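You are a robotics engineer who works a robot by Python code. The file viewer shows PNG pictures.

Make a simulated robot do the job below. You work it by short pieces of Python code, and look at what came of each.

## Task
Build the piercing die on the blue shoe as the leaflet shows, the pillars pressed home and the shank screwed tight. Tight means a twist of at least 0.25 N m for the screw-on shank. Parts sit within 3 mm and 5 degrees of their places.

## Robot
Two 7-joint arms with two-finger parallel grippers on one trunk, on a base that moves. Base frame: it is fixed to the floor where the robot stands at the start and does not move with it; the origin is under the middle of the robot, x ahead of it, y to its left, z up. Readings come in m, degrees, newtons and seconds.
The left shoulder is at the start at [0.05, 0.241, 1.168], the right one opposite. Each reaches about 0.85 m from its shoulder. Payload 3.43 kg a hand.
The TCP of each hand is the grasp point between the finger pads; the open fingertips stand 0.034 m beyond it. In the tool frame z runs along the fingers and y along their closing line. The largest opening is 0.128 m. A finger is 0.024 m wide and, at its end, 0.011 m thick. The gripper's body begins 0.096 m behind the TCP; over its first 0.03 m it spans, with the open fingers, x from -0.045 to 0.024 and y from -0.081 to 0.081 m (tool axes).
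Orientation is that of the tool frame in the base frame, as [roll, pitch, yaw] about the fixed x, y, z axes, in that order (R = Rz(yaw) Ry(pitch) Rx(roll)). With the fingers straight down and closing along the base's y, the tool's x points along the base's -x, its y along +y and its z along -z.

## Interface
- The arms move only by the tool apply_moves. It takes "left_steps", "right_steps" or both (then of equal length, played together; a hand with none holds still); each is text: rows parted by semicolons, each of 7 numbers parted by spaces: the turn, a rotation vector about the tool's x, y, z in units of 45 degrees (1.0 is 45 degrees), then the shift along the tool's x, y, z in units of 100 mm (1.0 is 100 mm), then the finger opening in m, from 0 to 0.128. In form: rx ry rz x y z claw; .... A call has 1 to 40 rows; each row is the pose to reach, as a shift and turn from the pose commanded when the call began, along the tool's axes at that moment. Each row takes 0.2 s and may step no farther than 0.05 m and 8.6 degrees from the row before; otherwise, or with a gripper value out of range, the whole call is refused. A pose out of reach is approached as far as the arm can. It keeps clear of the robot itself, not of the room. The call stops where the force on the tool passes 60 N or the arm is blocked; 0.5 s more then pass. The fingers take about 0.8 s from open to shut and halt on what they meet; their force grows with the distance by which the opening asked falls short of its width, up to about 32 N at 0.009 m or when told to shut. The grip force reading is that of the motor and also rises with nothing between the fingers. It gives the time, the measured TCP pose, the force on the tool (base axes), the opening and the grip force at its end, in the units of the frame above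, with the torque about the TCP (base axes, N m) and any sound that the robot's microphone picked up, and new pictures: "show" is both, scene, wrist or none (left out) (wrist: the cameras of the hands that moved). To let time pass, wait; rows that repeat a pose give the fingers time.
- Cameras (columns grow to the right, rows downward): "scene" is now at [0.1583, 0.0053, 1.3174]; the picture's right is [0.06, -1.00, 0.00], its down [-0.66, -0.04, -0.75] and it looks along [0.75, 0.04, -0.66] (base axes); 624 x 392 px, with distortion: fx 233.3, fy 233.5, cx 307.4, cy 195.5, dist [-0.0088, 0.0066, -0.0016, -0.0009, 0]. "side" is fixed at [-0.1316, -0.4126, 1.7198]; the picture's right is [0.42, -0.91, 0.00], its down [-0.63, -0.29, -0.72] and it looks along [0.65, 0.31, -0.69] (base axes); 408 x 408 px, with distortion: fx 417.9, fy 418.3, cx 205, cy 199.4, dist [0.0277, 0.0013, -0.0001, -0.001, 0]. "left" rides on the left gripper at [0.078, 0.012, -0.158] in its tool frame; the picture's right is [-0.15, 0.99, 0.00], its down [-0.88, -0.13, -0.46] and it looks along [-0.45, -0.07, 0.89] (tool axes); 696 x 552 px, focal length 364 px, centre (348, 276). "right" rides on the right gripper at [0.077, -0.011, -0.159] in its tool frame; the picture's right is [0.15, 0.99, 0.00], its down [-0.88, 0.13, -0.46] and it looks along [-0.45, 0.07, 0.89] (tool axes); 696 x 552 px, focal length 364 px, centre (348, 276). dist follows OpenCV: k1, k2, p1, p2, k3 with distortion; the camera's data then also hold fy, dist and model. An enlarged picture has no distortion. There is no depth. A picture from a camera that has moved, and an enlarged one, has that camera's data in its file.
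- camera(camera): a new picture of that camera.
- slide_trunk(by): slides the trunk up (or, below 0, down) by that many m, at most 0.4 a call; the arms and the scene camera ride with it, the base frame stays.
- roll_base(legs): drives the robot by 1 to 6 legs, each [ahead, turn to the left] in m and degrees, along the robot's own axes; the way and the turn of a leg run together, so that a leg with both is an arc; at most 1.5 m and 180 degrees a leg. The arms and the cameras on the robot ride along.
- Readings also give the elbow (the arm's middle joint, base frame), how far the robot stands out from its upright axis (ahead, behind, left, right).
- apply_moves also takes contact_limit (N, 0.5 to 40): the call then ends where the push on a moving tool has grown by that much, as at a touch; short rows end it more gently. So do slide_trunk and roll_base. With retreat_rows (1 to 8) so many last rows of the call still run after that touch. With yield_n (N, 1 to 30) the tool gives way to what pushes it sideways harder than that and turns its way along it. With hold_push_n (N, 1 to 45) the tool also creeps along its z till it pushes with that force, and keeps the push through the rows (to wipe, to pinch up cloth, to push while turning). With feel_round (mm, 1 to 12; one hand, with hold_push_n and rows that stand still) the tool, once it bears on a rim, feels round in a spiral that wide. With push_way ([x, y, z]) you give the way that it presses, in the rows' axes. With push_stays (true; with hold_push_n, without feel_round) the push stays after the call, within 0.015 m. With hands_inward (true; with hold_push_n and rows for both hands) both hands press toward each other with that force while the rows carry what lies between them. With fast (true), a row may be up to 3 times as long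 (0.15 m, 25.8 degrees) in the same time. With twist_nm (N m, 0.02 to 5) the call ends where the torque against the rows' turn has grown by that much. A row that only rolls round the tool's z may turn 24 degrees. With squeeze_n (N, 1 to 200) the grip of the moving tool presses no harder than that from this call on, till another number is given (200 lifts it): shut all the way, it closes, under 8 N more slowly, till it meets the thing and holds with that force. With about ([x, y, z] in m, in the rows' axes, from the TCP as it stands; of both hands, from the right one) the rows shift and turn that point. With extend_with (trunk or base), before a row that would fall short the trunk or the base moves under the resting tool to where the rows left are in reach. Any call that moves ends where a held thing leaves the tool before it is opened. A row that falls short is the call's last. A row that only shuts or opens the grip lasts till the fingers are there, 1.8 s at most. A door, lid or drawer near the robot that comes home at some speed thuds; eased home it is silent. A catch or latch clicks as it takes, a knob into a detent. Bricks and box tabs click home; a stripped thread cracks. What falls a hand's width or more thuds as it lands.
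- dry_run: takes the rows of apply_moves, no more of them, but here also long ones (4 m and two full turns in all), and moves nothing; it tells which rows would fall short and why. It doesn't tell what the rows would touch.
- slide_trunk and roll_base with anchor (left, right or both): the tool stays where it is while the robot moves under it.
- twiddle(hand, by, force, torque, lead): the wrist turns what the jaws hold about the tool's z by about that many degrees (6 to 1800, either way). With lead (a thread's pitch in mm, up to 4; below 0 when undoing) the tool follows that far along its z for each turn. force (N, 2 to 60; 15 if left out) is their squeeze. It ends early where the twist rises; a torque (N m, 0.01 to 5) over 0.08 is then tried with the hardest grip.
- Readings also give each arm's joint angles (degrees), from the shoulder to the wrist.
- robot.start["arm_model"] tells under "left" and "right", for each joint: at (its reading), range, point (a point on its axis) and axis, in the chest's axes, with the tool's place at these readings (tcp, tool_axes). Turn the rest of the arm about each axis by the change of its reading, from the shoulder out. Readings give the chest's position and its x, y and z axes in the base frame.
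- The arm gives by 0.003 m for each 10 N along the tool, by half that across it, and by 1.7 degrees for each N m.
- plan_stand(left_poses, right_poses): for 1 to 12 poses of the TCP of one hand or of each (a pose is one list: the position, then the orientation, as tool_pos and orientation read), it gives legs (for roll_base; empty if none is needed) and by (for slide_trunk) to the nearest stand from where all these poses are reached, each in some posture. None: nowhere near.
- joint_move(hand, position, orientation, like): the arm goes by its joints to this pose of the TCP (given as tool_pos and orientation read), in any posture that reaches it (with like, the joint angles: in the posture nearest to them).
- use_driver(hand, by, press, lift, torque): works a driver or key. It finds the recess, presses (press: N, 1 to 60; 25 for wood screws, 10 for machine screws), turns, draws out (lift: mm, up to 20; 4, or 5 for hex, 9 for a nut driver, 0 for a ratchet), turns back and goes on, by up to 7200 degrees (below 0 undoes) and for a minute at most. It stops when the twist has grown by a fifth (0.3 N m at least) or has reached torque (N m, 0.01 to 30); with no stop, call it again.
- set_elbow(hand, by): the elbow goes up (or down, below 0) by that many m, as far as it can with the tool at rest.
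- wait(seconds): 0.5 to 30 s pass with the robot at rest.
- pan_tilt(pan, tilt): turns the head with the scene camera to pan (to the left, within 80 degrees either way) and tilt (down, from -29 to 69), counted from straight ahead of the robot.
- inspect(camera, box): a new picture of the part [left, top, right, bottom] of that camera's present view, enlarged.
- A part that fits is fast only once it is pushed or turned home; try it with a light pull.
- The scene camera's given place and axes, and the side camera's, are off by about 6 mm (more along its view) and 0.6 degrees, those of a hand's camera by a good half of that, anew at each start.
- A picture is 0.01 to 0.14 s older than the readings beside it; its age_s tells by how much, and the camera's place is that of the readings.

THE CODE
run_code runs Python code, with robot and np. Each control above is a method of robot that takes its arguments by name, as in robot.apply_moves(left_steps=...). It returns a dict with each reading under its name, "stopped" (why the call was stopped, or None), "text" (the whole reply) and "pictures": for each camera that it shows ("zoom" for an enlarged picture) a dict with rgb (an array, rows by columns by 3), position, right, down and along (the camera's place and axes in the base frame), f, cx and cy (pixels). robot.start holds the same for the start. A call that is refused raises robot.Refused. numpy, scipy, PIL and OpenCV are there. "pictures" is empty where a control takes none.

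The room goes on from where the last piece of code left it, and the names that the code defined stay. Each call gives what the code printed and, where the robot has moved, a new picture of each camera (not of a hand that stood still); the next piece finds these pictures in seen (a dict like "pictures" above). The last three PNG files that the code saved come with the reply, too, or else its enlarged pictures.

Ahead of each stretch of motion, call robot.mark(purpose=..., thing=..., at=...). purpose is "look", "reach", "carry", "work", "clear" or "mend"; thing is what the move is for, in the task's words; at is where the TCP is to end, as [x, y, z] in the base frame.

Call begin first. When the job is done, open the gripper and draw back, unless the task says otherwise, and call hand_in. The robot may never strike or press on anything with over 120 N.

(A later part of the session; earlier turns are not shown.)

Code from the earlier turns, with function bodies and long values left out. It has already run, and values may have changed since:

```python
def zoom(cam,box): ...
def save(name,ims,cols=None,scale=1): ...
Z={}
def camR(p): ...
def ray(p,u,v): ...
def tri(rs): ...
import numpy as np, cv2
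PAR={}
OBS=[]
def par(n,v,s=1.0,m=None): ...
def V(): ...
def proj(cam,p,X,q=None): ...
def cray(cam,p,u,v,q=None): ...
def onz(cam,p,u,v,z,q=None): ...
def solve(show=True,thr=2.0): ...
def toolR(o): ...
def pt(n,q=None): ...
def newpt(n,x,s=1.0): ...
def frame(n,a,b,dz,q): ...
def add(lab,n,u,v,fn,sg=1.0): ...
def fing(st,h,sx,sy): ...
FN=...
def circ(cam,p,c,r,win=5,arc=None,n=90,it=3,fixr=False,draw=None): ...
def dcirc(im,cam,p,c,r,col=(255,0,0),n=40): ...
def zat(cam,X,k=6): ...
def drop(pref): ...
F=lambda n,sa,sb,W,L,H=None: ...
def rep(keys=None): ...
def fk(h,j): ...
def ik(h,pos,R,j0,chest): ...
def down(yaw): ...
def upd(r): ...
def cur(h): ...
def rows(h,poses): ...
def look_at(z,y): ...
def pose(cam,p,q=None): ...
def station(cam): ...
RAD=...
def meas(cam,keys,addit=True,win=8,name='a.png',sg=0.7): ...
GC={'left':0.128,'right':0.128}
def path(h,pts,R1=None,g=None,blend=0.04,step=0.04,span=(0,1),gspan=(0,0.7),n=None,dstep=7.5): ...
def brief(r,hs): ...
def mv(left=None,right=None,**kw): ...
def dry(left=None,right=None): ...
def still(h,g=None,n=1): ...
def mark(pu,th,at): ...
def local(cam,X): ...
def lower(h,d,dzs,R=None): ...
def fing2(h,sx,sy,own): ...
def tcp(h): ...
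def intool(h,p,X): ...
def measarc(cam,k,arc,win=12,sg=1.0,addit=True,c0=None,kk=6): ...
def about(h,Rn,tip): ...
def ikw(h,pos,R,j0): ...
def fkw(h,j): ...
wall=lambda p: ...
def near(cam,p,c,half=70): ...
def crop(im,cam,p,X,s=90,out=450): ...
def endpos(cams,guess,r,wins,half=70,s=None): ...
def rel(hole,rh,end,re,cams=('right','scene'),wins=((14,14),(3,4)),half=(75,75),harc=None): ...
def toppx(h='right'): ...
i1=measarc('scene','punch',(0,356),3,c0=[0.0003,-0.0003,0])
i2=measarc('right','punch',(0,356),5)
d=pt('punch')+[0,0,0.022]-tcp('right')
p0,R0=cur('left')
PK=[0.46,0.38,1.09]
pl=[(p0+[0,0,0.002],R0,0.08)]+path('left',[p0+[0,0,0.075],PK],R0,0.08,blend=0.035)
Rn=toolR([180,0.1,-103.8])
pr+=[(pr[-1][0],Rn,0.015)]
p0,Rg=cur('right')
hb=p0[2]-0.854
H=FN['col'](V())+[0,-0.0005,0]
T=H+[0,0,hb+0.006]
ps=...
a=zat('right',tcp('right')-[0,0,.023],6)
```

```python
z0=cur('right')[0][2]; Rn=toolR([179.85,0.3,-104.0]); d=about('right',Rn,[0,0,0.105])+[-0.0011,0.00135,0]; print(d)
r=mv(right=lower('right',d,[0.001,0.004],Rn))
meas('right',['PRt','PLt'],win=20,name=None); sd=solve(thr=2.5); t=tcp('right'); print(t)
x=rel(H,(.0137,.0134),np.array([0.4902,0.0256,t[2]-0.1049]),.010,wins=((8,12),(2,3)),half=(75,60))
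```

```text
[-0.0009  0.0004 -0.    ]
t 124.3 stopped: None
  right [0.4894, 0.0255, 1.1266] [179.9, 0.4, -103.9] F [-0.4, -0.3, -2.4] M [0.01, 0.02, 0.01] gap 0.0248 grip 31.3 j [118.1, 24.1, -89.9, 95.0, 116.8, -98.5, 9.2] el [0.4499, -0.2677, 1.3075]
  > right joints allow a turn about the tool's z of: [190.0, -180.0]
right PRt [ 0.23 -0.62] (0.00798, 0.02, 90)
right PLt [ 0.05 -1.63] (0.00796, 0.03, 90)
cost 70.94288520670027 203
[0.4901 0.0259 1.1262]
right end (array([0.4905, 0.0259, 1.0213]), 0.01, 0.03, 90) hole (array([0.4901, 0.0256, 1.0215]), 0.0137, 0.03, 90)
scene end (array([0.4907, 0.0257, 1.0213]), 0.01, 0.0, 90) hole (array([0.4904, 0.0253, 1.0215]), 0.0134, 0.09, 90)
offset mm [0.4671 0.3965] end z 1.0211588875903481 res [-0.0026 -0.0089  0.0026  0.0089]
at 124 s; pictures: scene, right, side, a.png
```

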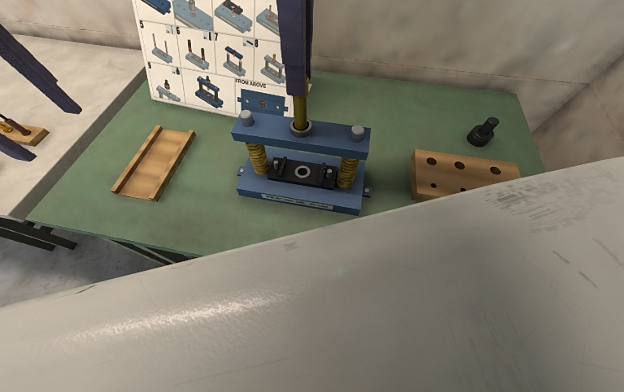

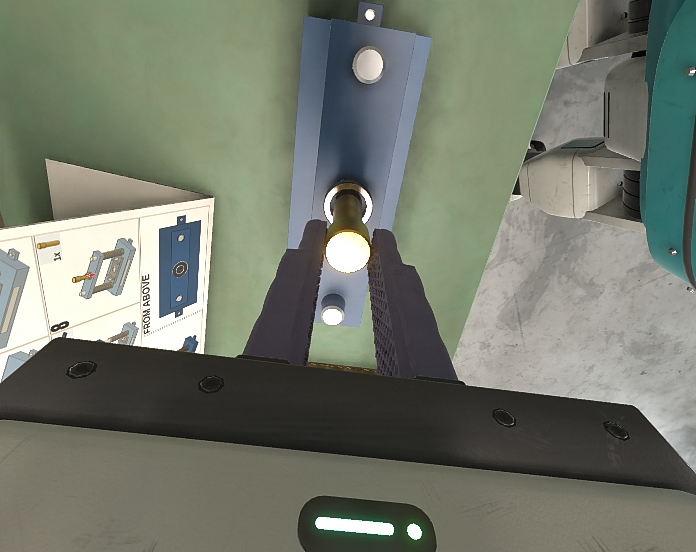

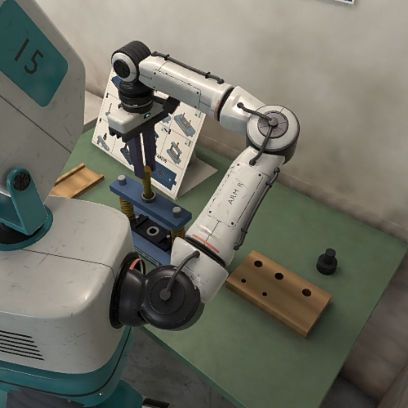

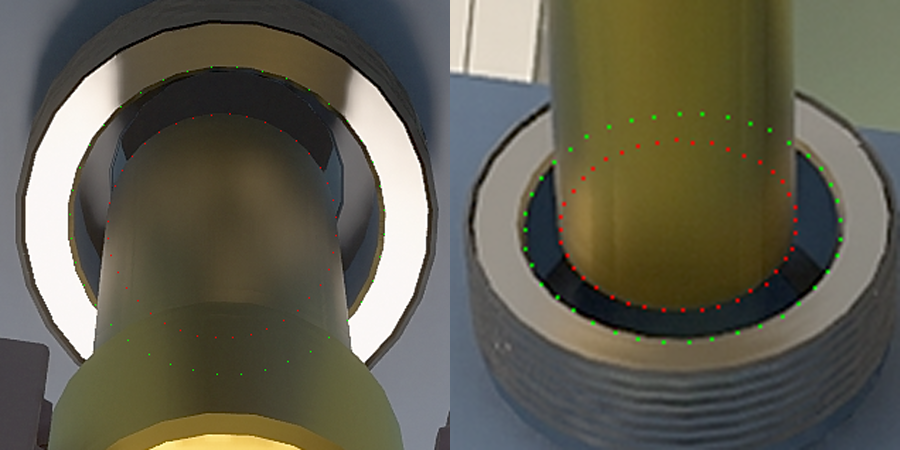

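```python
z0=cur('right')[0][2]
r=mv(right=lower('right',[-0.0004,-0.0004],[0.004,0.008,0.011,0.0135,0.016,0.020,0.025,0.030,0.035,0.040,0.045,0.050,0.055,0.059,0.062,0.065,0.068,0.070]),contact_limit=6)
print(z0-cur('right')[0][2])
save('a.png',[zat('scene',H,6),zat('side',H,10)])
```

```text
t 128.2 stopped: None
  right [0.4911, 0.0261, 1.0581] [179.9, 0.4, -103.9] F [0.7, 0.5, -2.3] M [0.0, -0.01, -0.01] gap 0.0248 grip 31.0 j [112.2, 25.8, -93.9, 101.7, 110.8, -91.3, 11.7] el [0.4589, -0.2723, 1.2781]
  > right joints allow a turn about the tool's z of: [190.0, -180.0]
0.0685
at 128 s; pictures: scene, right, side, a.png
```

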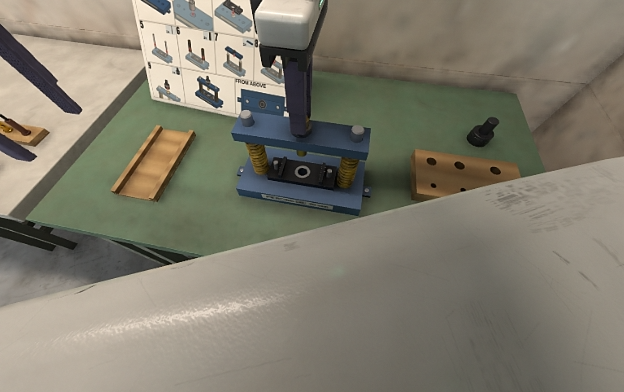

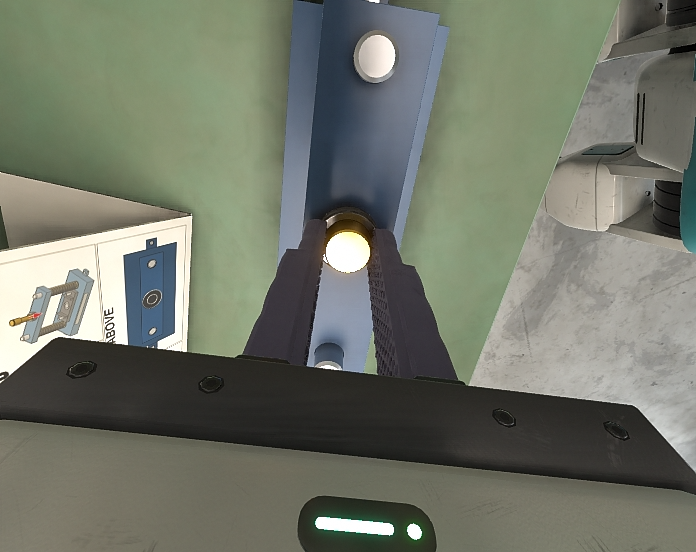

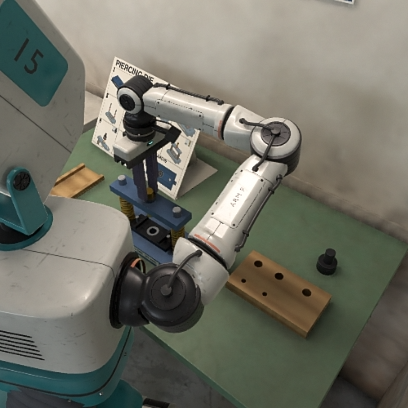

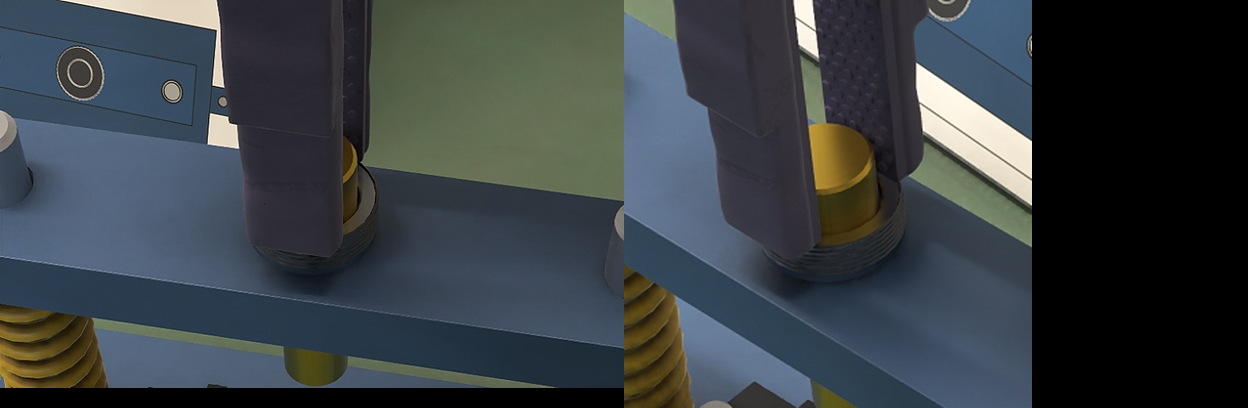

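```python
pk={'r_sh':((351,326),(352,246)),'r_sh2':((968-696,259),(1082-696,264)),'r_sh3':((400,274),(343,262))}
SH=[]
for i,rr in enumerate((0.0115,0.023)):
    c,e=tri([cray('right',Z[k],*v[i]) for k,v in pk.items()])
    o=circ('right',Z['r_sh3'],c,rr,10); print(c,e,o); SH.append(c)
newpt('sh',SH[0]); FN['sh']=lambda q:pt('sh',q); RAD['sh']=0.0115
for k,v in pk.items(): add('sh',k,*v[0],FN['sh'],2.0)
p0,R0=cur('right'); T=SH[0].copy(); T[2]=0.965; Rs=down(150)
GC['right']=0.040
ps=[(p0-[0,0,0.001],R0,0.015),(p0-[0,0,0.001],R0,0.040)]+path('right',[p0+[0.003,0,.04],[0.53,-0.09,1.095],[T[0],T[1],1.01],T],Rs,0.07,blend=[0.02,0.05,0.04],span=(0.12,0.9))
if dry(right=ps):
    mark('reach','screw-on shank',[T[0],T[1],0.891]); mv(right=ps)
    i=measarc('right','sh',(0,356),12); sd=solve(thr=2.5); print(pt('sh'),pt('sh')-tcp('right'))
    a=zat('scene',H,6); im=a['rgb'].copy(); dcirc(im,'scene',a,H+[0.0002,-0.0003,0.009],.013,n=50)
    save('a.png',[i,crop(im,'scene',a,H,90,552)])
```

```text
[ 0.5962 -0.4181  0.9131] [np.float64(0.5), np.float64(0.6), np.float64(0.7)] (array([ 0.5969, -0.4174,  0.9131]), 0.01147, 0.03, 90)
[ 0.595  -0.4186  0.8794] [np.float64(0.7), np.float64(0.9), np.float64(1.0)] (array([ 0.5959, -0.4183,  0.8794]), 0.02272, 0.18, 65)
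dry: every row is in reach
t 132.5 stopped: None
  right [0.5948, -0.4191, 0.9629] [179.9, 0.1, -30.2] F [0.3, 0.6, 0.4] M [-0.01, -0.03, -0.02] gap 0.0707 grip 0.1 j [101.8, 80.5, -98.6, 87.3, 91.9, -93.4, -130.8] el [0.3044, -0.498, 1.1828]
  > right joints allow a turn about the tool's z of: [300.0, -40.0]
sh [ 0.2393 -0.2935] (0.0115, 0.05, 81)
cost 72.60832092013322 207
[ 0.5964 -0.418   0.9128] [ 0.0012  0.0026 -0.0498]
at 133 s; pictures: scene, right, side, a.png
```

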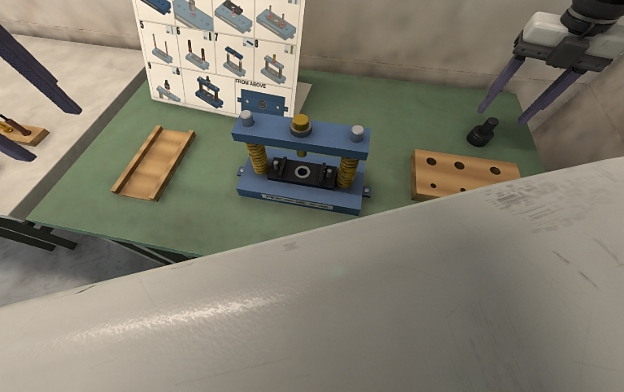

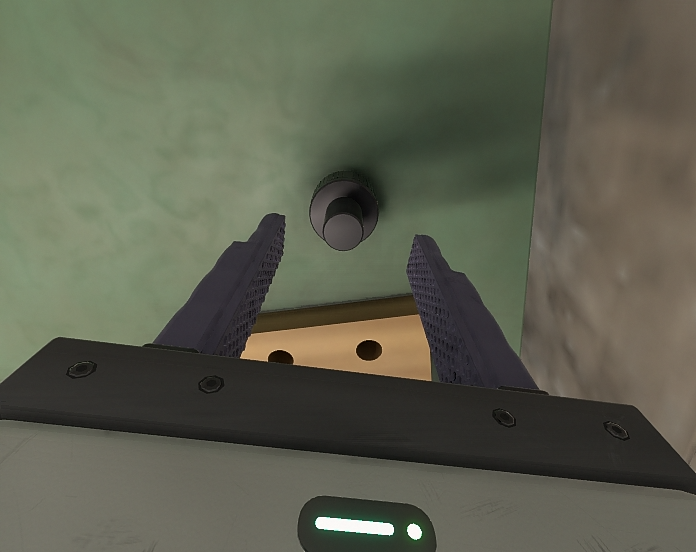

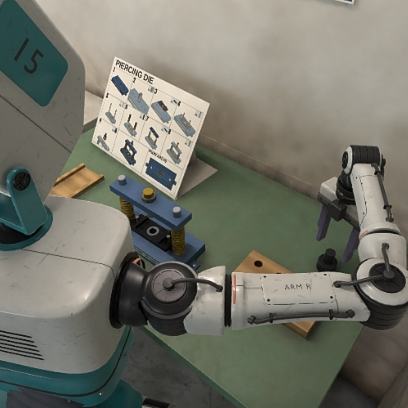

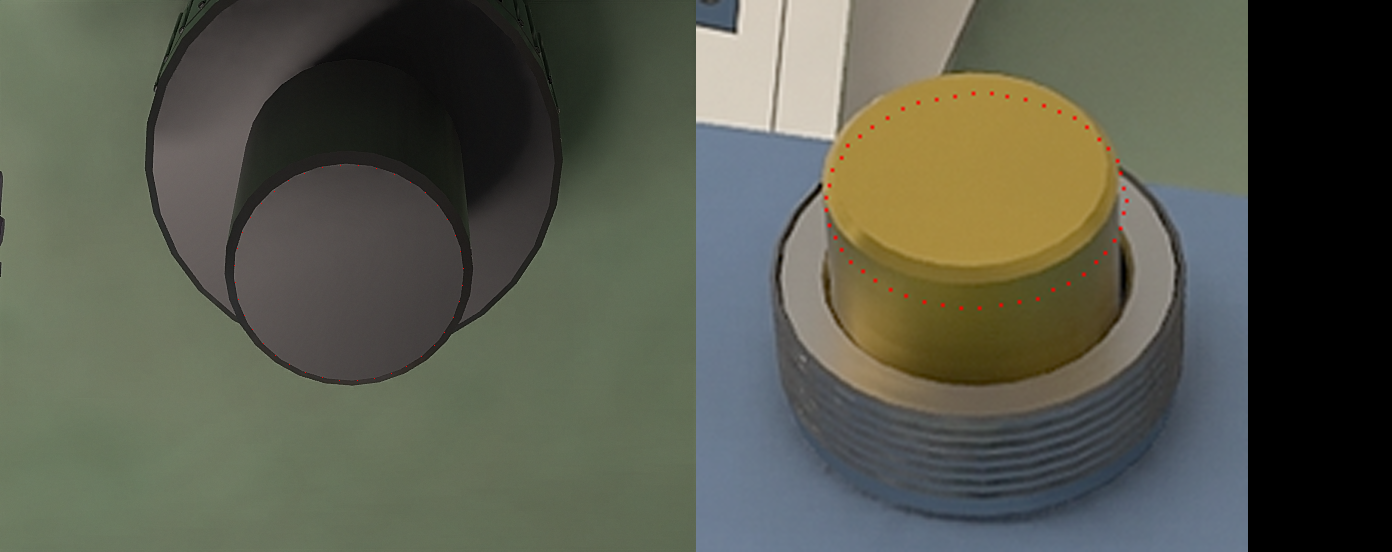

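```python
T=cur('right')[0]+[0.0010,0.0024,-0.0716]; Rn=toolR([179.95,0.05,-30.2])
ps=path('right',[T+[0,0,0.045],T],Rn,0.062,step=0.024,blend=0.02); ps+=[(ps[-1][0],Rn,0.036)]
r=mv(right=ps); Rg=cur('right')[1]
a=zat('right',pt('sh'),3.5); im=a['rgb'].copy(); o=circ('right',a,pt('sh'),.0115,6,draw=im); print(o,intool('right',a,o[0]))
c=o[0].copy(); c[2]=0.851; o2=circ('right',a,c,.024,6,arc=near('right',a,c,50),fixr=True,draw=im); print(o2,intool('right',a,o2[0]))
save('a.png',[im])
```

```text
t 134.6 stopped: None
  right [0.5952, -0.4164, 0.8917] [180.0, -0.1, -29.9] F [1.0, 0.7, -0.2] M [0.04, -0.01, 0.05] gap 0.0471 grip 31.9 j [93.1, 80.2, -101.3, 87.7, 90.7, -81.6, -130.5] el [0.3084, -0.4967, 1.1693]
  > right joints allow a turn about the tool's z of: [300.0, -40.0]
(array([ 0.5965, -0.4171,  0.9128]), 0.01173, 0.08, 75) [ 0.0016  0.0002 -0.0218]
(array([ 0.5958, -0.417 ,  0.851 ]), 0.024, 0.22, 30) [0.0007 0.0004 0.04  ]
at 135 s; pictures: scene, right, side, a.png
```

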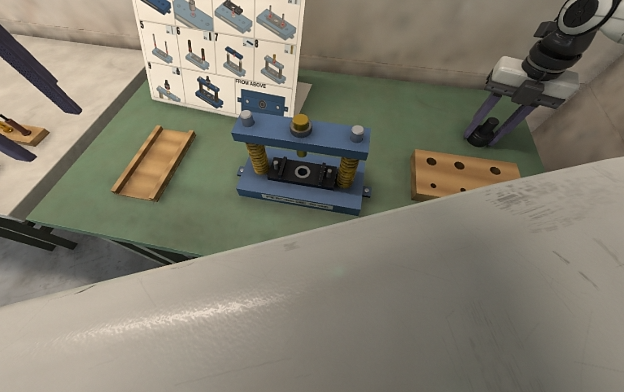

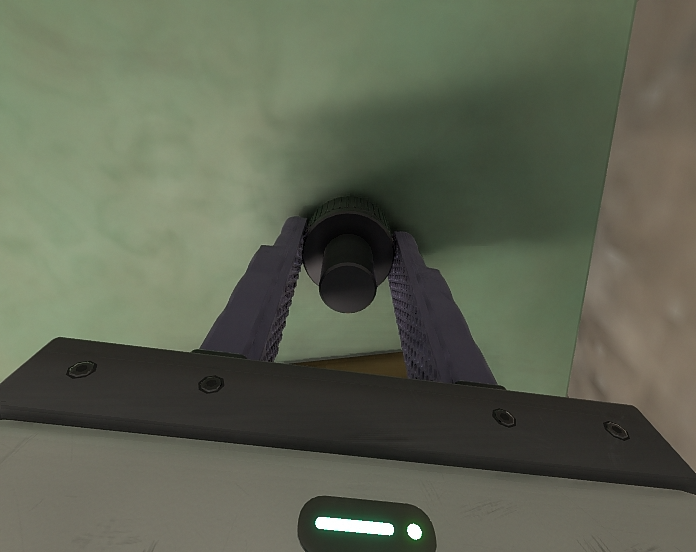

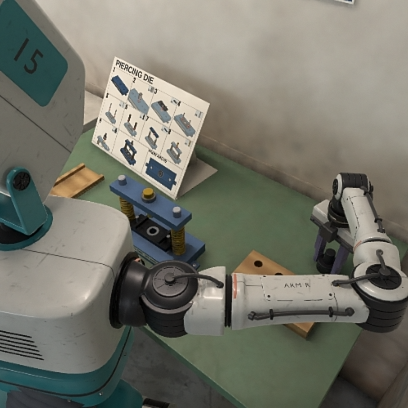

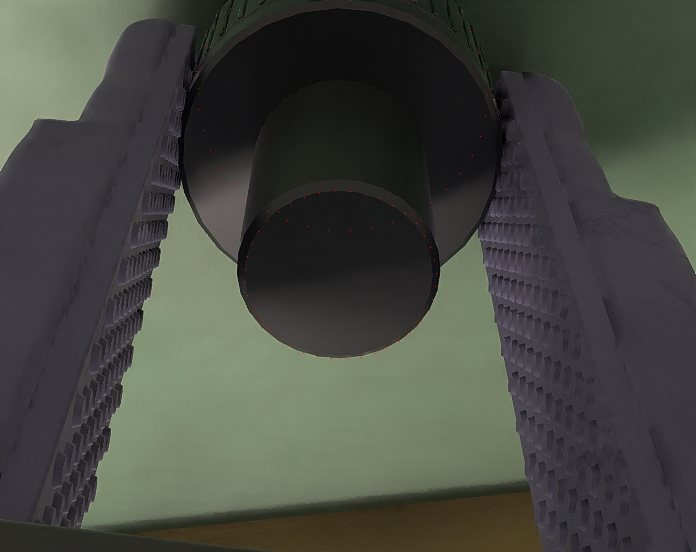

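```python
p0=cur('right')[0]; hb=0.0408; Rs=down(235); IO=np.array([0.0011,0.0002,0]); T=H+[0,0,0.012+0.008+hb]-Rs@IO
ps=path('right',[[p0[0],p0[1],0.98],[0.53,-0.12,T[2]+0.014],[T[0],T[1],T[2]+0.014],T],Rs,blend=[0.05,0.05,0.014],span=(0.08,0.92))
if dry(right=ps):
    mark('carry','screw-on shank',[T[0],T[1],1.06]); mv(right=ps)
    meas('right',['PLt'],win=20,name='b.png'); sd=solve(thr=2.5); g=tcp('right')+cur('right')[1]@(IO+[0,0,hb]); print(g,H)
    A=[zat(c,H+[0,0,.02],5 if c!='side' else 10) for c in ('right','scene','side')]; ims=[]
    for c,a in zip(('right','scene','side'),A):
        a['_st']=station(c); im=a['rgb'].copy(); dcirc(im,c,a,g,.024,(255,0,0),80); dcirc(im,c,a,H,.0175,(0,255,0),60); ims.append(crop(im,c,a,H+[0,0,.02],270 if c=='right' else 140,540))
    save('a.png',ims)
```

```text
dry: every row is in reach
t 138.2 stopped: None
  right [0.4913, 0.0252, 1.0835] [-179.8, -0.3, 54.8] F [0.2, -0.6, -4.1] M [0.01, 0.04, 0.03] gap 0.0472 grip 31.6 j [109.4, 25.2, -86.3, 99.3, 109.5, -98.4, -146.4] el [0.4635, -0.2725, 1.2653]
  > right joints allow a turn about the tool's z of: [350.0, -30.0]
right PLt [-0.11 -0.04] (0.00798, 0.02, 90)
cost 72.61719081354825 208
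[0.4921 0.0263 1.0417] [0.4902 0.0258 1.0215]
at 138 s; pictures: scene, right, side, b.png, a.png
```

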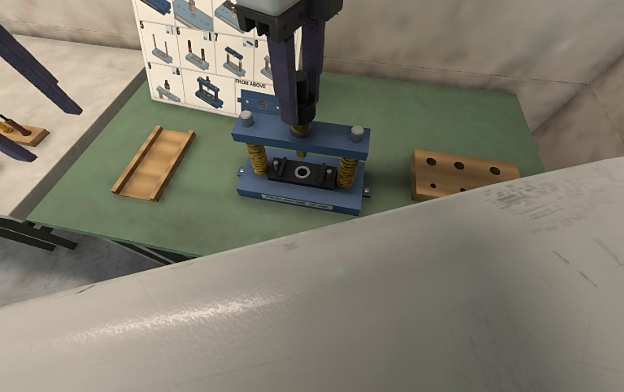

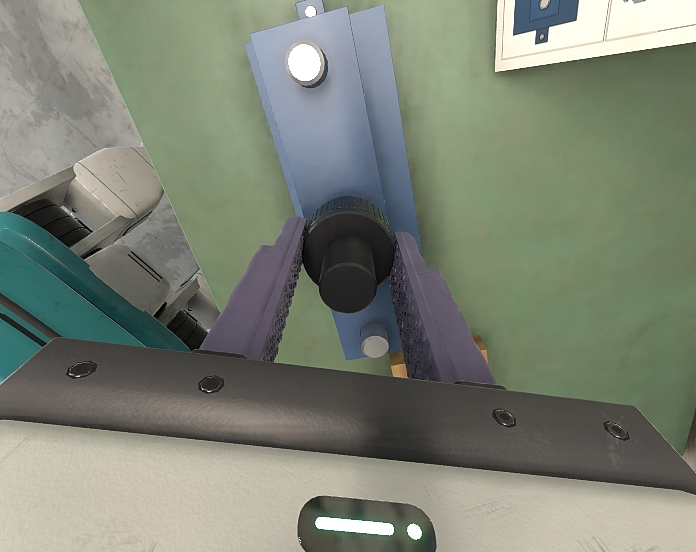

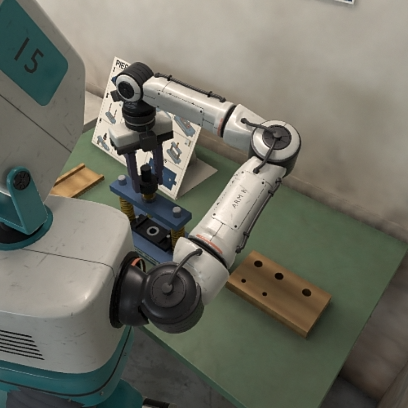

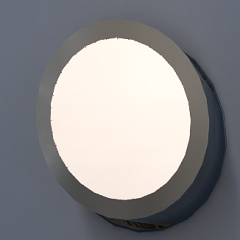

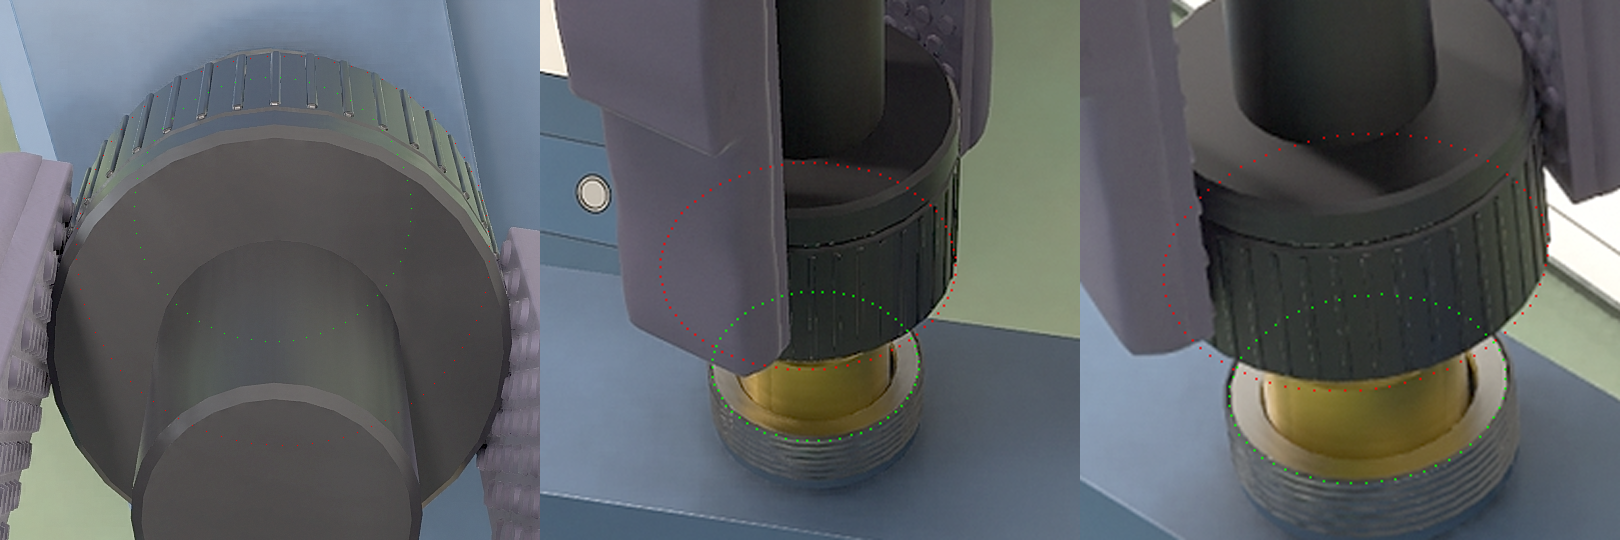

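```python
meas('right',['PRt'],win=14,name=None); sd=solve(thr=2.5)
g=np.array([0.4924,0.0268,1.0432]); rs=[];rs2=[];ims=[]
for c,a,arc in zip(('right','scene','side'),A,((5,105),(178,255),(165,280))):
    im=a['rgb'].copy(); o=circ(c,a,g,.024,5,arc=arc,fixr=True,draw=im); print(c,o); rs.append(cray(c,a,*proj(c,a,o[0])))
    if c!='right': o2=circ(c,a,H,.0135,3,arc=(170,260),fixr=True,draw=im); print('  collar',o2)
    ims.append(crop(im,c,a,H+[0,0,.02],270 if c=='right' else 140,540))
print(tri(rs)); save('a.png',ims)
g2=g+[0,0,0.0612]; rs=[]; ims=[]
for c in ('right','scene','side'):
    a=zat(c,g2,6); a['_st']=station(c); im=a['rgb'].copy(); o=circ(c,a,g2,.0115,8 if c=='right' else 4,fixr=True,draw=im); print(c,o); rs.append(cray(c,a,*proj(c,a,o[0]))); ims.append(crop(im,c,a,g2,240 if c=='right' else 80,400))
print(tri(rs)); save('b.png',ims)
```

```text
right PRt [-0.24  0.84] (0.00796, 0.03, 87)
cost 74.5223978611174 209
right (array([0.4922, 0.0268, 1.0432]), 0.024, 0.07, 85)
scene (array([0.4919, 0.0263, 1.0432]), 0.024, 0.08, 86)
  collar (array([0.4902, 0.0254, 1.0215]), 0.0135, 0.1, 90)
side (array([0.492 , 0.0258, 1.0432]), 0.024, 0.07, 90)
  collar (array([0.4903, 0.0253, 1.0215]), 0.0135, 0.08, 90)
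(array([0.4923, 0.0264, 1.0428]), [np.float64(0.3), np.float64(0.1), np.float64(0.3)])
right (array([0.4926, 0.0272, 1.1044]), 0.0115, 0.07, 43)
scene (array([0.4923, 0.0271, 1.1044]), 0.0115, 0.27, 29)
side (array([0.4943, 0.027 , 1.1044]), 0.0115, 0.13, 77)
(array([0.493 , 0.027 , 1.1045]), [np.float64(0.5), np.float64(0.5), np.float64(0.9)])
at 138 s; pictures: a.png, b.png
```

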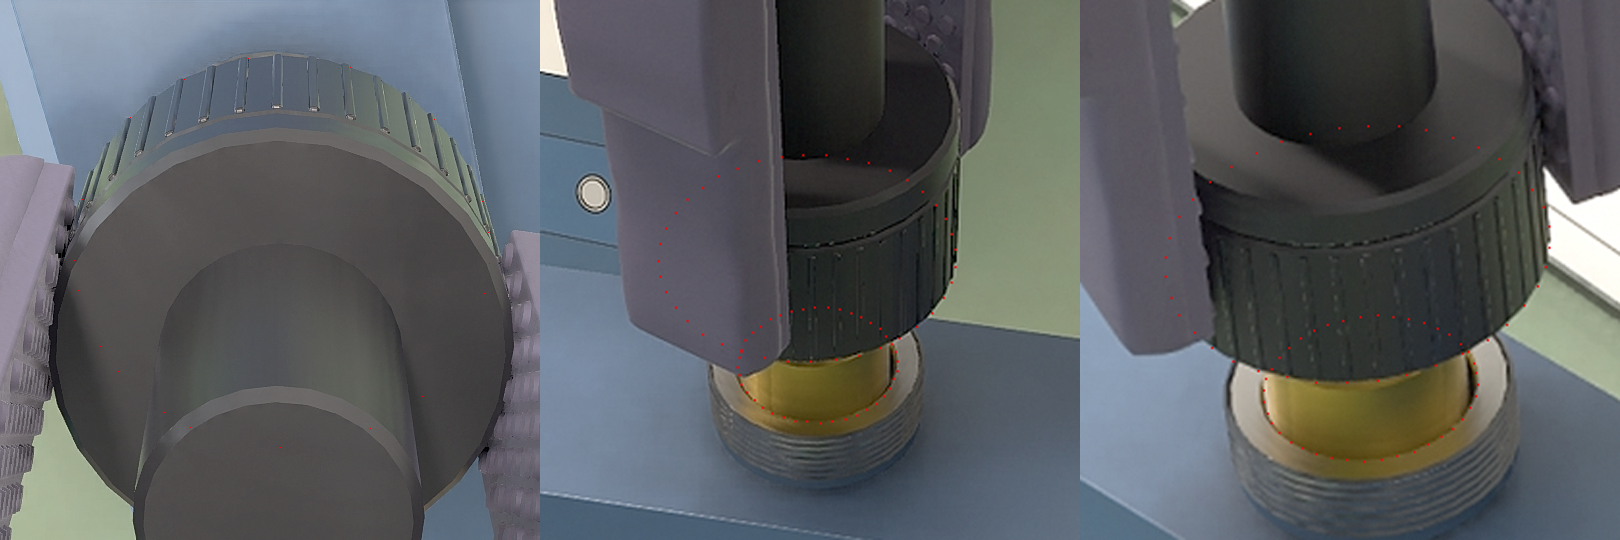

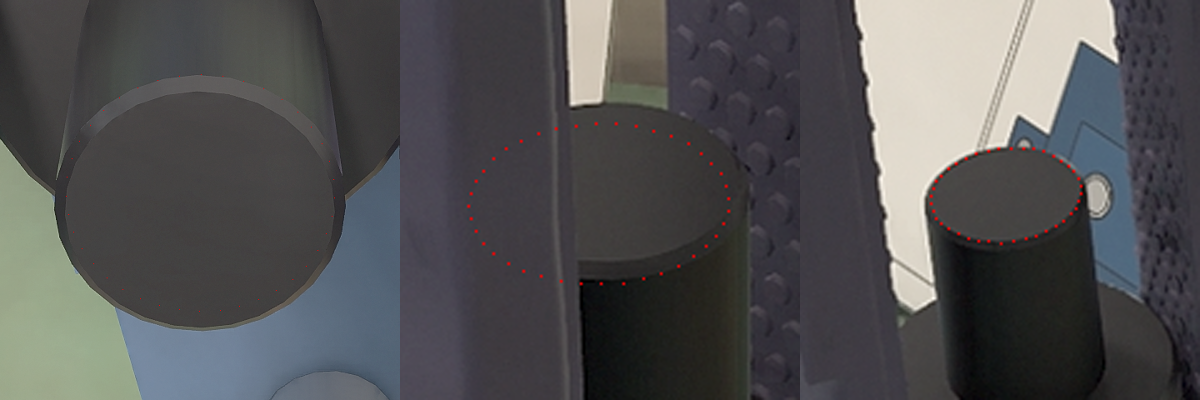

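```python
z0=cur('right')[0][2]; Rn=toolR([-179.9,-0.15,54.8]); d=about('right',Rn,[0,0,hb])+[-0.002,-0.001,0]; print(d)
r=mv(right=lower('right',d,[0.003,0.007,0.012,0.016,0.019,0.021,0.023,0.025,0.027,0.029],Rn),contact_limit=7)
print(z0-cur('right')[0][2])
def rim(z,arcs=((5,105),(178,255),(165,280)),xy=(0.4903,0.0254)):
    g=np.array([*xy,z]); rs=[];ims=[]
    for c,arc in zip(('right','scene','side'),arcs):
        if arc is None: continue
        a=zat(c,g,5 if c!='side' else 10); a['_st']=station(c)
        im=a['rgb'].copy(); o=circ(c,a,g,.024,10 if c=='right' else 5,arc=arc,fixr=True,draw=im); print(c,o); rs.append(cray(c,a,*proj(c,a,o[0])))
        ims.append(crop(im,c,a,g,270 if c=='right' else 140,500))
    save('a.png',ims); return tri(rs)
meas('right',['PLt','PRt'],win=20,name=None); sd=solve(thr=2.5)
print(rim(tcp('right')[2]-0.040))
```

```text
[-0.002  -0.0009  0.    ]
t 140.5 stopped: stopped in row 9 (right hand): the force on the tool changed by as much as was asked; the commanded pose now lies on the row's line, as far along as the tool got
  right [0.4888, 0.0247, 1.0643] [179.7, -0.1, 54.9] F [-0.4, -0.5, -3.9] M [-0.05, 0.03, 0.03] gap 0.0472 grip 32.0 j [107.4, 25.6, -87.1, 101.7, 107.4, -96.9, -145.2] el [0.4664, -0.2738, 1.2564]
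  > right joints allow a turn about the tool's z of: [350.0, -30.0]
  > stopped in row 9 (right hand): the force on the tool changed by as much as was asked; the commanded pose now lies on the row's line, as far along as the tool got
0.019199999999999884
right PLt [-0.18  0.39] (0.00802, 0.02, 90)
right PRt [0.03 0.12] (0.00805, 0.06, 89)
res rBRb@r_a right [ 0.1449 -2.5024]
cost 75.47044613953436 211
right (array([0.4896, 0.0258, 1.0225]), 0.024, 0.08, 86)
scene (array([0.4894, 0.0252, 1.0225]), 0.024, 0.1, 85)
side (array([0.4893, 0.0249, 1.0225]), 0.024, 0.08, 90)
(array([0.4897, 0.0253, 1.022 ]), [np.float64(0.3), np.float64(0.2), np.float64(0.2)])
at 140 s; pictures: scene, right, side, a.png
```

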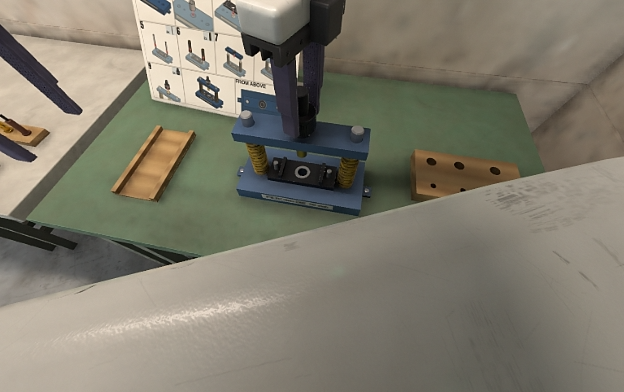

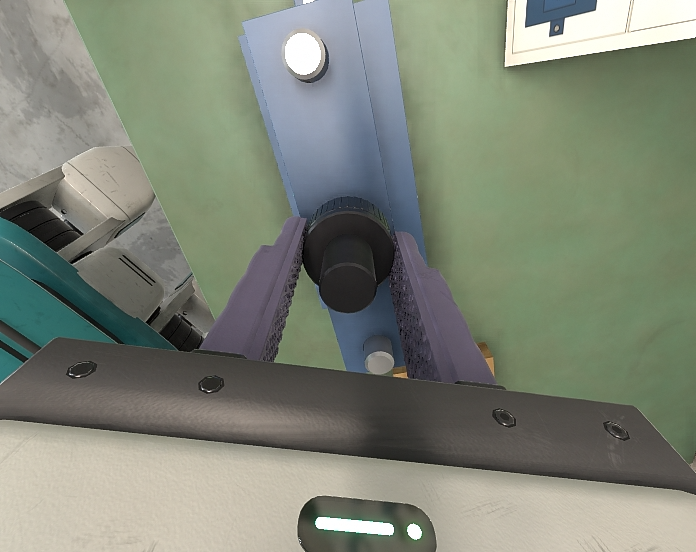

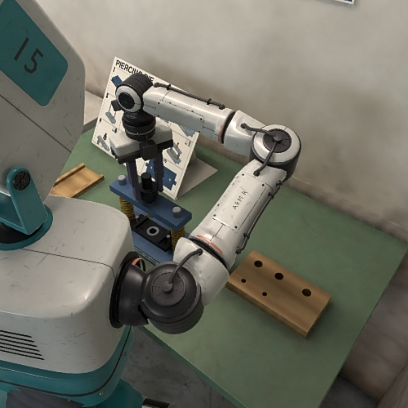

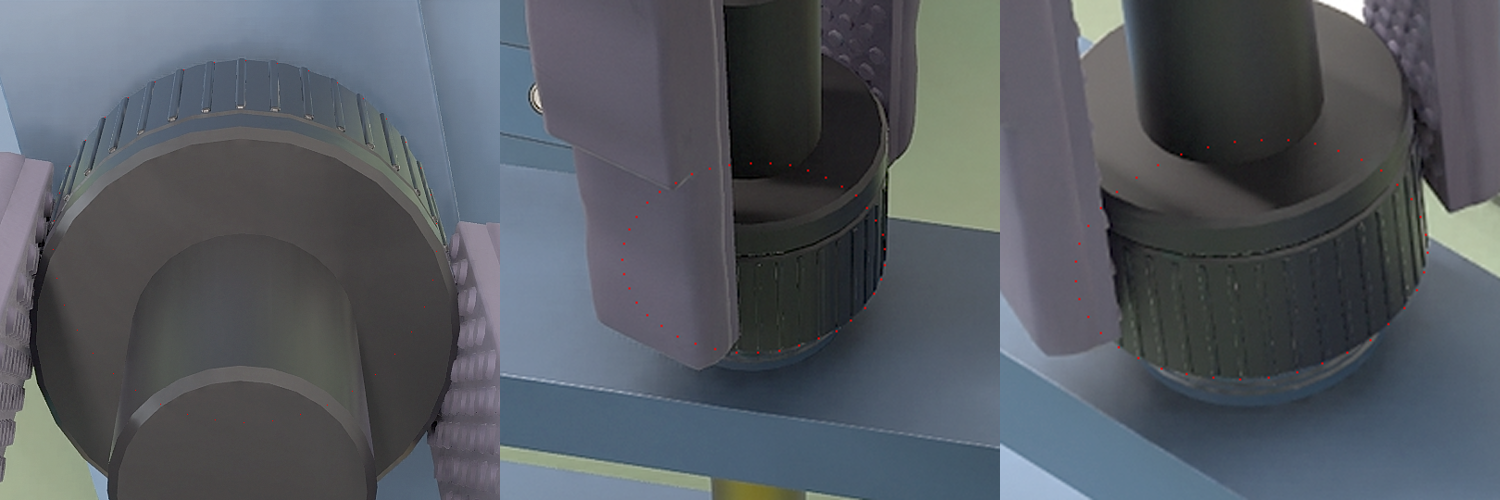

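```python
z1=cur('right')[0][2]; R=cur('right')[1]; sh=R.T@np.array([0.0006,0.0001,0])/0.1
def rollrows(angs,sh=(0,0,0),g=0.036): return '; '.join('0 0 %.5f %.5f %.5f %.5f %.4f'%(a/45,*sh,g) for a in angs)
mark('work','screw-on shank',cur('right')[0]-[0,0,0.009])
angs=[0,0,8]+list(range(28,329,20))
r=upd(robot.apply_moves(right_steps=rollrows(angs,sh),hold_push_n=6,twist_nm=0.3,about=[0.0011,0.0002,0])); brief(r,['right']); print(z1-cur('right')[0][2])
save('a.png',[zat('scene',H,6),zat('side',H,10)])
```

```text
t 144.8 stopped: None
  right [0.4911, 0.0244, 1.0576] [-180.0, -0.2, 86.5] F [0.3, 2.0, 3.7] M [0.04, 0.04, 0.03] gap 0.047 grip 31.7 j [128.8, 22.1, -114.1, 101.8, 124.1, -77.1, 173.8] el [0.4277, -0.2657, 1.3495]
  > right joints allow a turn about the tool's z of: [20.0, -350.0]
0.006699999999999928
at 145 s; pictures: scene, right, side, a.png
```

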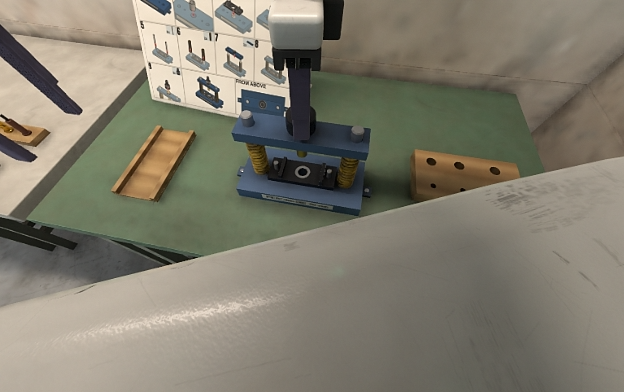

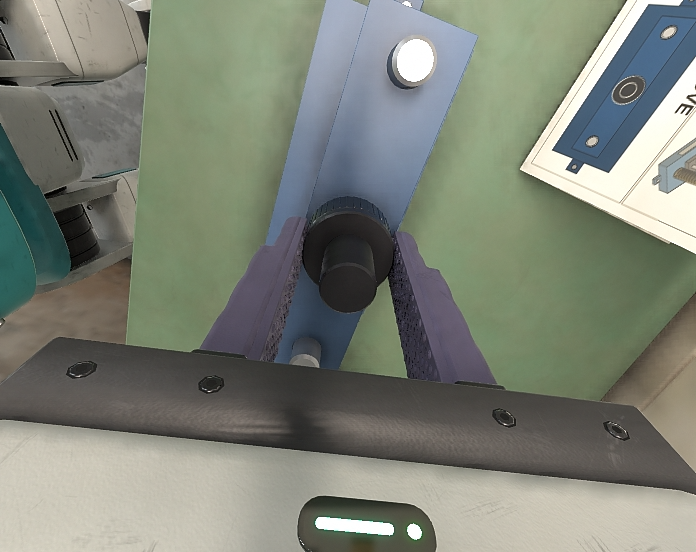

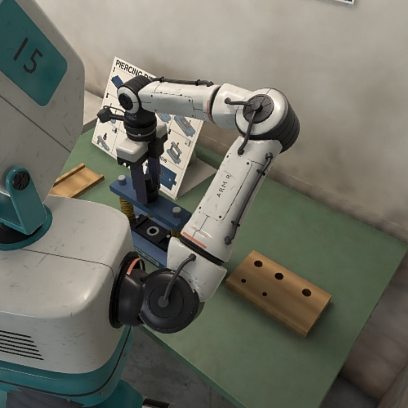

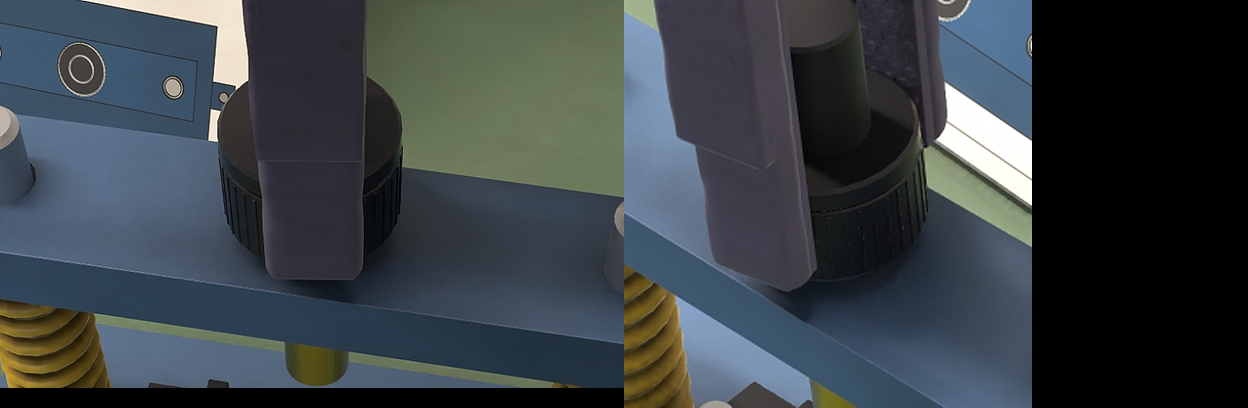

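```python
meas('right',['PLt'],win=20,name=None); sd=solve(thr=3); t=tcp('right'); R=cur('right')[1]
d=np.array([0.4903,0.0254,t[2]+0.001])-t; sh=R.T@d; print(t,sh)
sh=np.array([0.5*(sh[0]+0.0011),0.5*(sh[1]+0.0002),-0.001])/0.1
txt=rollrows([0],(0,0,-0.01),0.058)+'; '+rollrows([-6]+list(range(-28,-205,-22)),sh,0.058)
r=upd(robot.apply_moves(right_steps=txt)); GC['right']=0.058; brief(r,['right']); z2=cur('right')[0][2]
print(rim(1.016,arcs=(None,(120,185),(135,200))))
```

```text
right PLt [ 0.24 -0.52] (0.00881, 0.16, 84)
  not used
cost 75.47044613953436 211
Traceback (most recent call last):
  File "code78", line 2, in <module>
    meas('right',['PLt'],win=20,name=None); sd=solve(thr=3); t=tcp('right'); R=cur('right')[1]
                                                               ~~~^^^^^^^^^
  File "code25", line 16, in tcp
    R=camR(p); o=p['position']+R@[q[s+'t0'],q[s+'t1'],q[s+'t2']]; dR=R@cv2.Rodrigues(np.array([q[s+'w0'],q[s+'w1'],q[s+'w2']]))[0]@R.T
                                  ~^^^^^^^^
KeyError: '~right144.8t0'
at 145 s; pictures: 780_zoom.png
```

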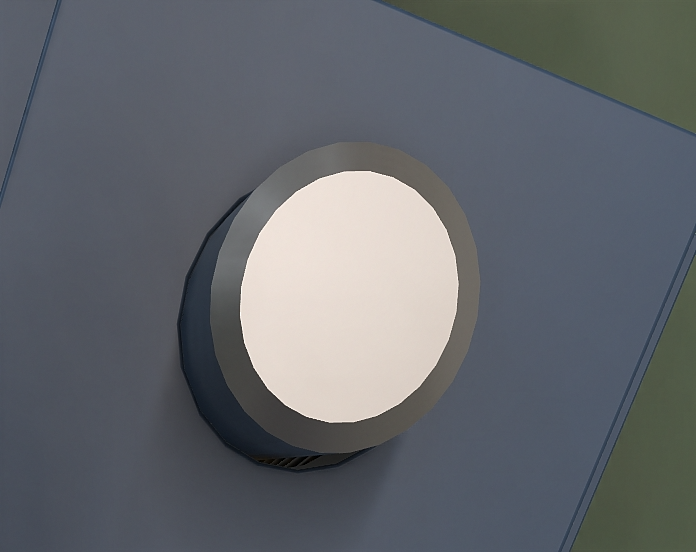

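```python
sh=np.array([0.0011,0.0002,-0.001])/0.1
txt=rollrows([0],(0,0,-0.01),0.058)+'; '+rollrows([-6]+list(range(-28,-205,-22)),sh,0.058)
r=upd(robot.apply_moves(right_steps=txt)); GC['right']=0.058; brief(r,['right']); z2=cur('right')[0][2]
station('right'); print(tcp('right'))
print(rim(1.016,arcs=((190,290),(110,175),(135,200))))
```

```text
t 147.5 stopped: None
  right [0.4898, 0.0235, 1.0563] [180.0, -0.1, -69.1] F [-0.5, 0.3, -0.8] M [-0.02, -0.03, 0.01] gap 0.0581 grip 0.0 j [109.0, 25.8, -90.3, 101.7, 108.4, -94.2, -22.2] el [0.4646, -0.2726, 1.2632]
  > right joints allow a turn about the tool's z of: [230.0, -150.0]
[0.4908 0.0226 1.0546]
right (array([0.4888, 0.0263, 1.016 ]), 0.024, 0.26, 63)
scene (array([0.4911, 0.0254, 1.016 ]), 0.024, 0.09, 89)
side (array([0.4907, 0.0253, 1.016 ]), 0.024, 0.13, 35)
(array([0.4894, 0.0252, 1.0175]), [np.float64(0.6), np.float64(0.2), np.float64(0.8)])
at 147 s; pictures: scene, right, side, a.png
```

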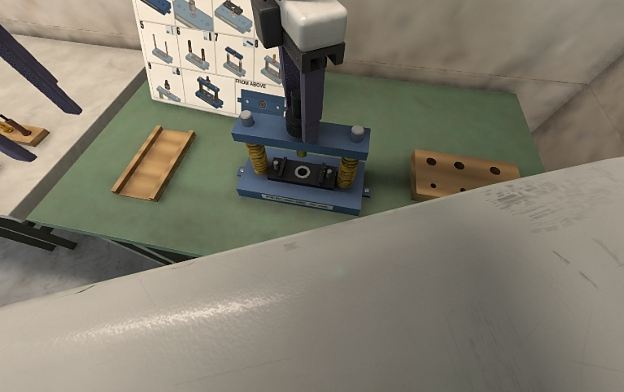

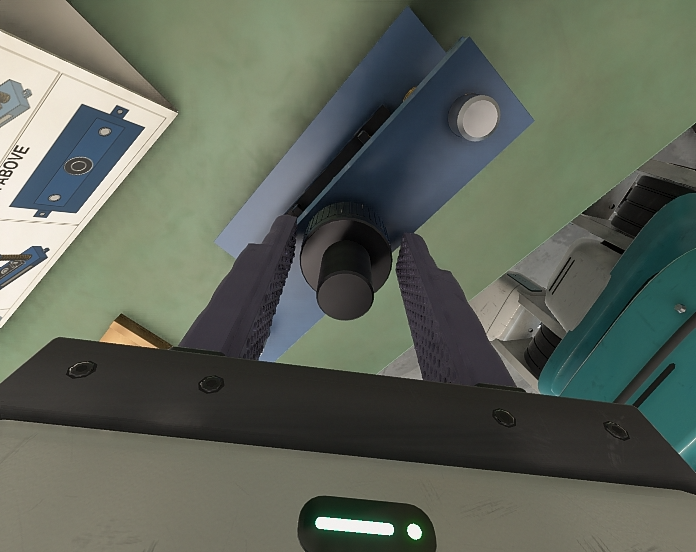

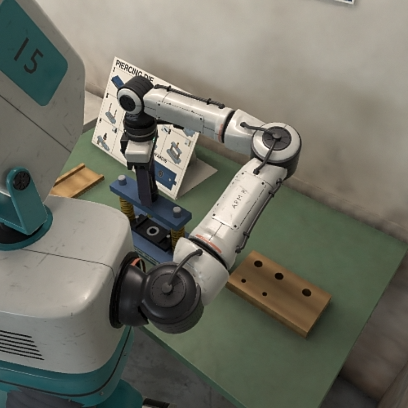

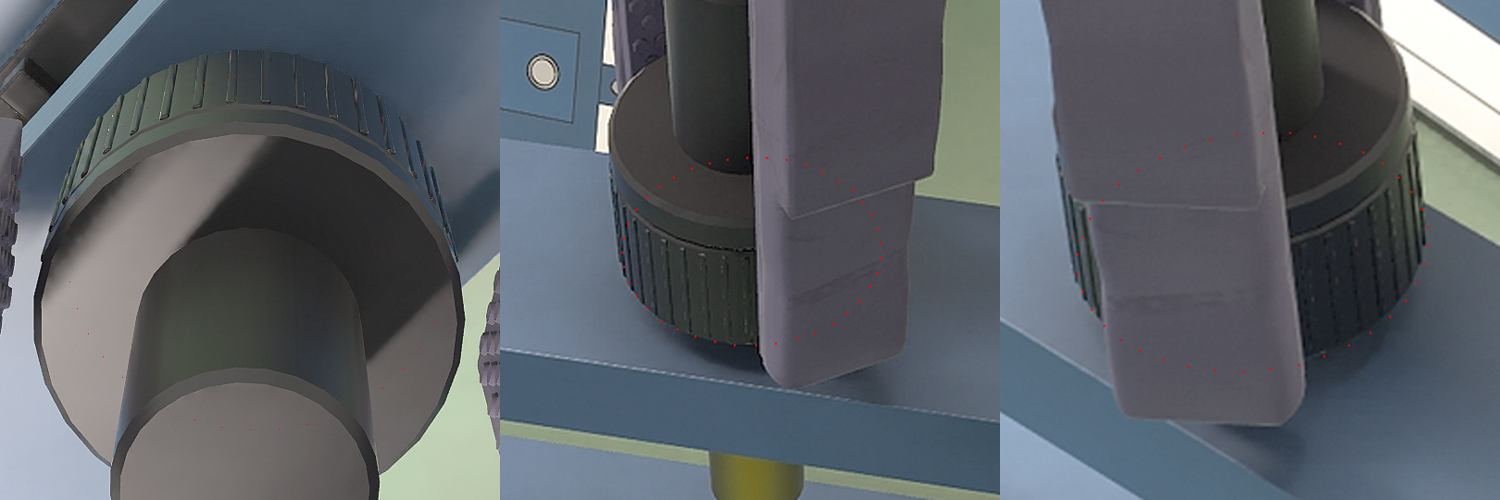

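```python
def inhand(zr):
    c=np.array([0.4903,0.0254,zr+0.027]); a=zat('right',c,4); im=a['rgb'].copy(); c=onz('right',a,*proj('right',a,tcp('right')*[1,1,0]+[0,0,c[2]]),c[2])
    o=circ('right',a,c,.024,22,draw=im,it=4); save('a.png',[im]); print(o); return intool('right',a,o[0])
meas('right',['PRt'],win=35,name=None); sd=solve(thr=3); t=tcp('right'); R=cur('right')[1]
s1=R.T@(np.array([0.4903,0.0254,t[2]])-t); s2=inhand(1.0165); print(s1,s2)
```

```text
right PRt [ 0.99 -1.2 ] (0.00795, 0.02, 90)
cost 76.9168909656963 212
(array([0.4907, 0.0248, 1.0435]), 0.02332, 0.18, 74)
[-0.0014 -0.0009 -0.    ] [-0.0021 -0.0007  0.0111]
at 147 s; pictures: a.png
```

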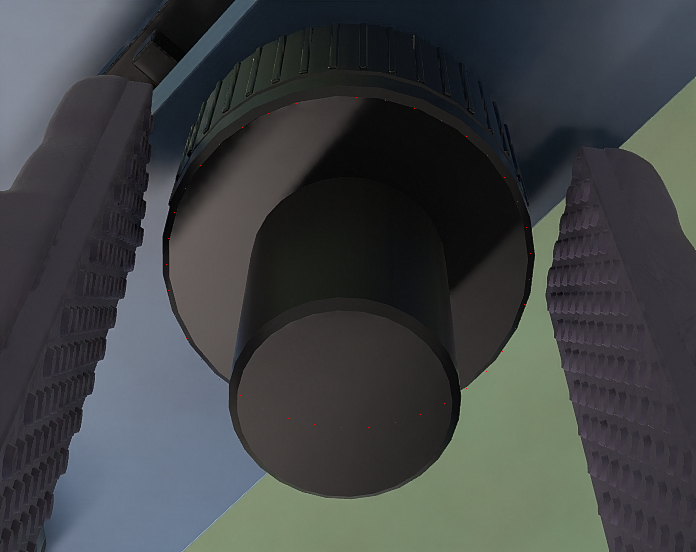

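```python
r=upd(robot.apply_moves(right_steps=rollrows([0],(-0.014,-0.008,-0.005),0.054)))
z2=cur('right')[0][2]
r=upd(robot.twiddle(hand='right',by=1800,force=15,torque=0.45,lead=1.5)); brief(r,['right']); print(z2-cur('right')[0][2])
GC['right']=r['right_finger_gap']
save('a.png',[zat('scene',H,6),zat('side',H,10)])
```

```text
t 208.5 stopped: the twist at the wrist rose to the torque asked for
  right [0.4904, 0.0257, 1.052] [180.0, 0.2, -2.5] F [-0.2, -0.3, 0.3] M [-0.03, 0.0, -0.01] gap 0.0713 grip 0.0 j [85.2, 20.4, -62.4, 101.6, 91.0, -116.3, -84.9] el [0.482, -0.2426, 1.1557]
  > fingers rolled: 1132.0
  > strokes: 10
  > stopped: the twist at the wrist rose to the torque asked for
0.004999999999999893
at 209 s; pictures: scene, right, side, a.png
```

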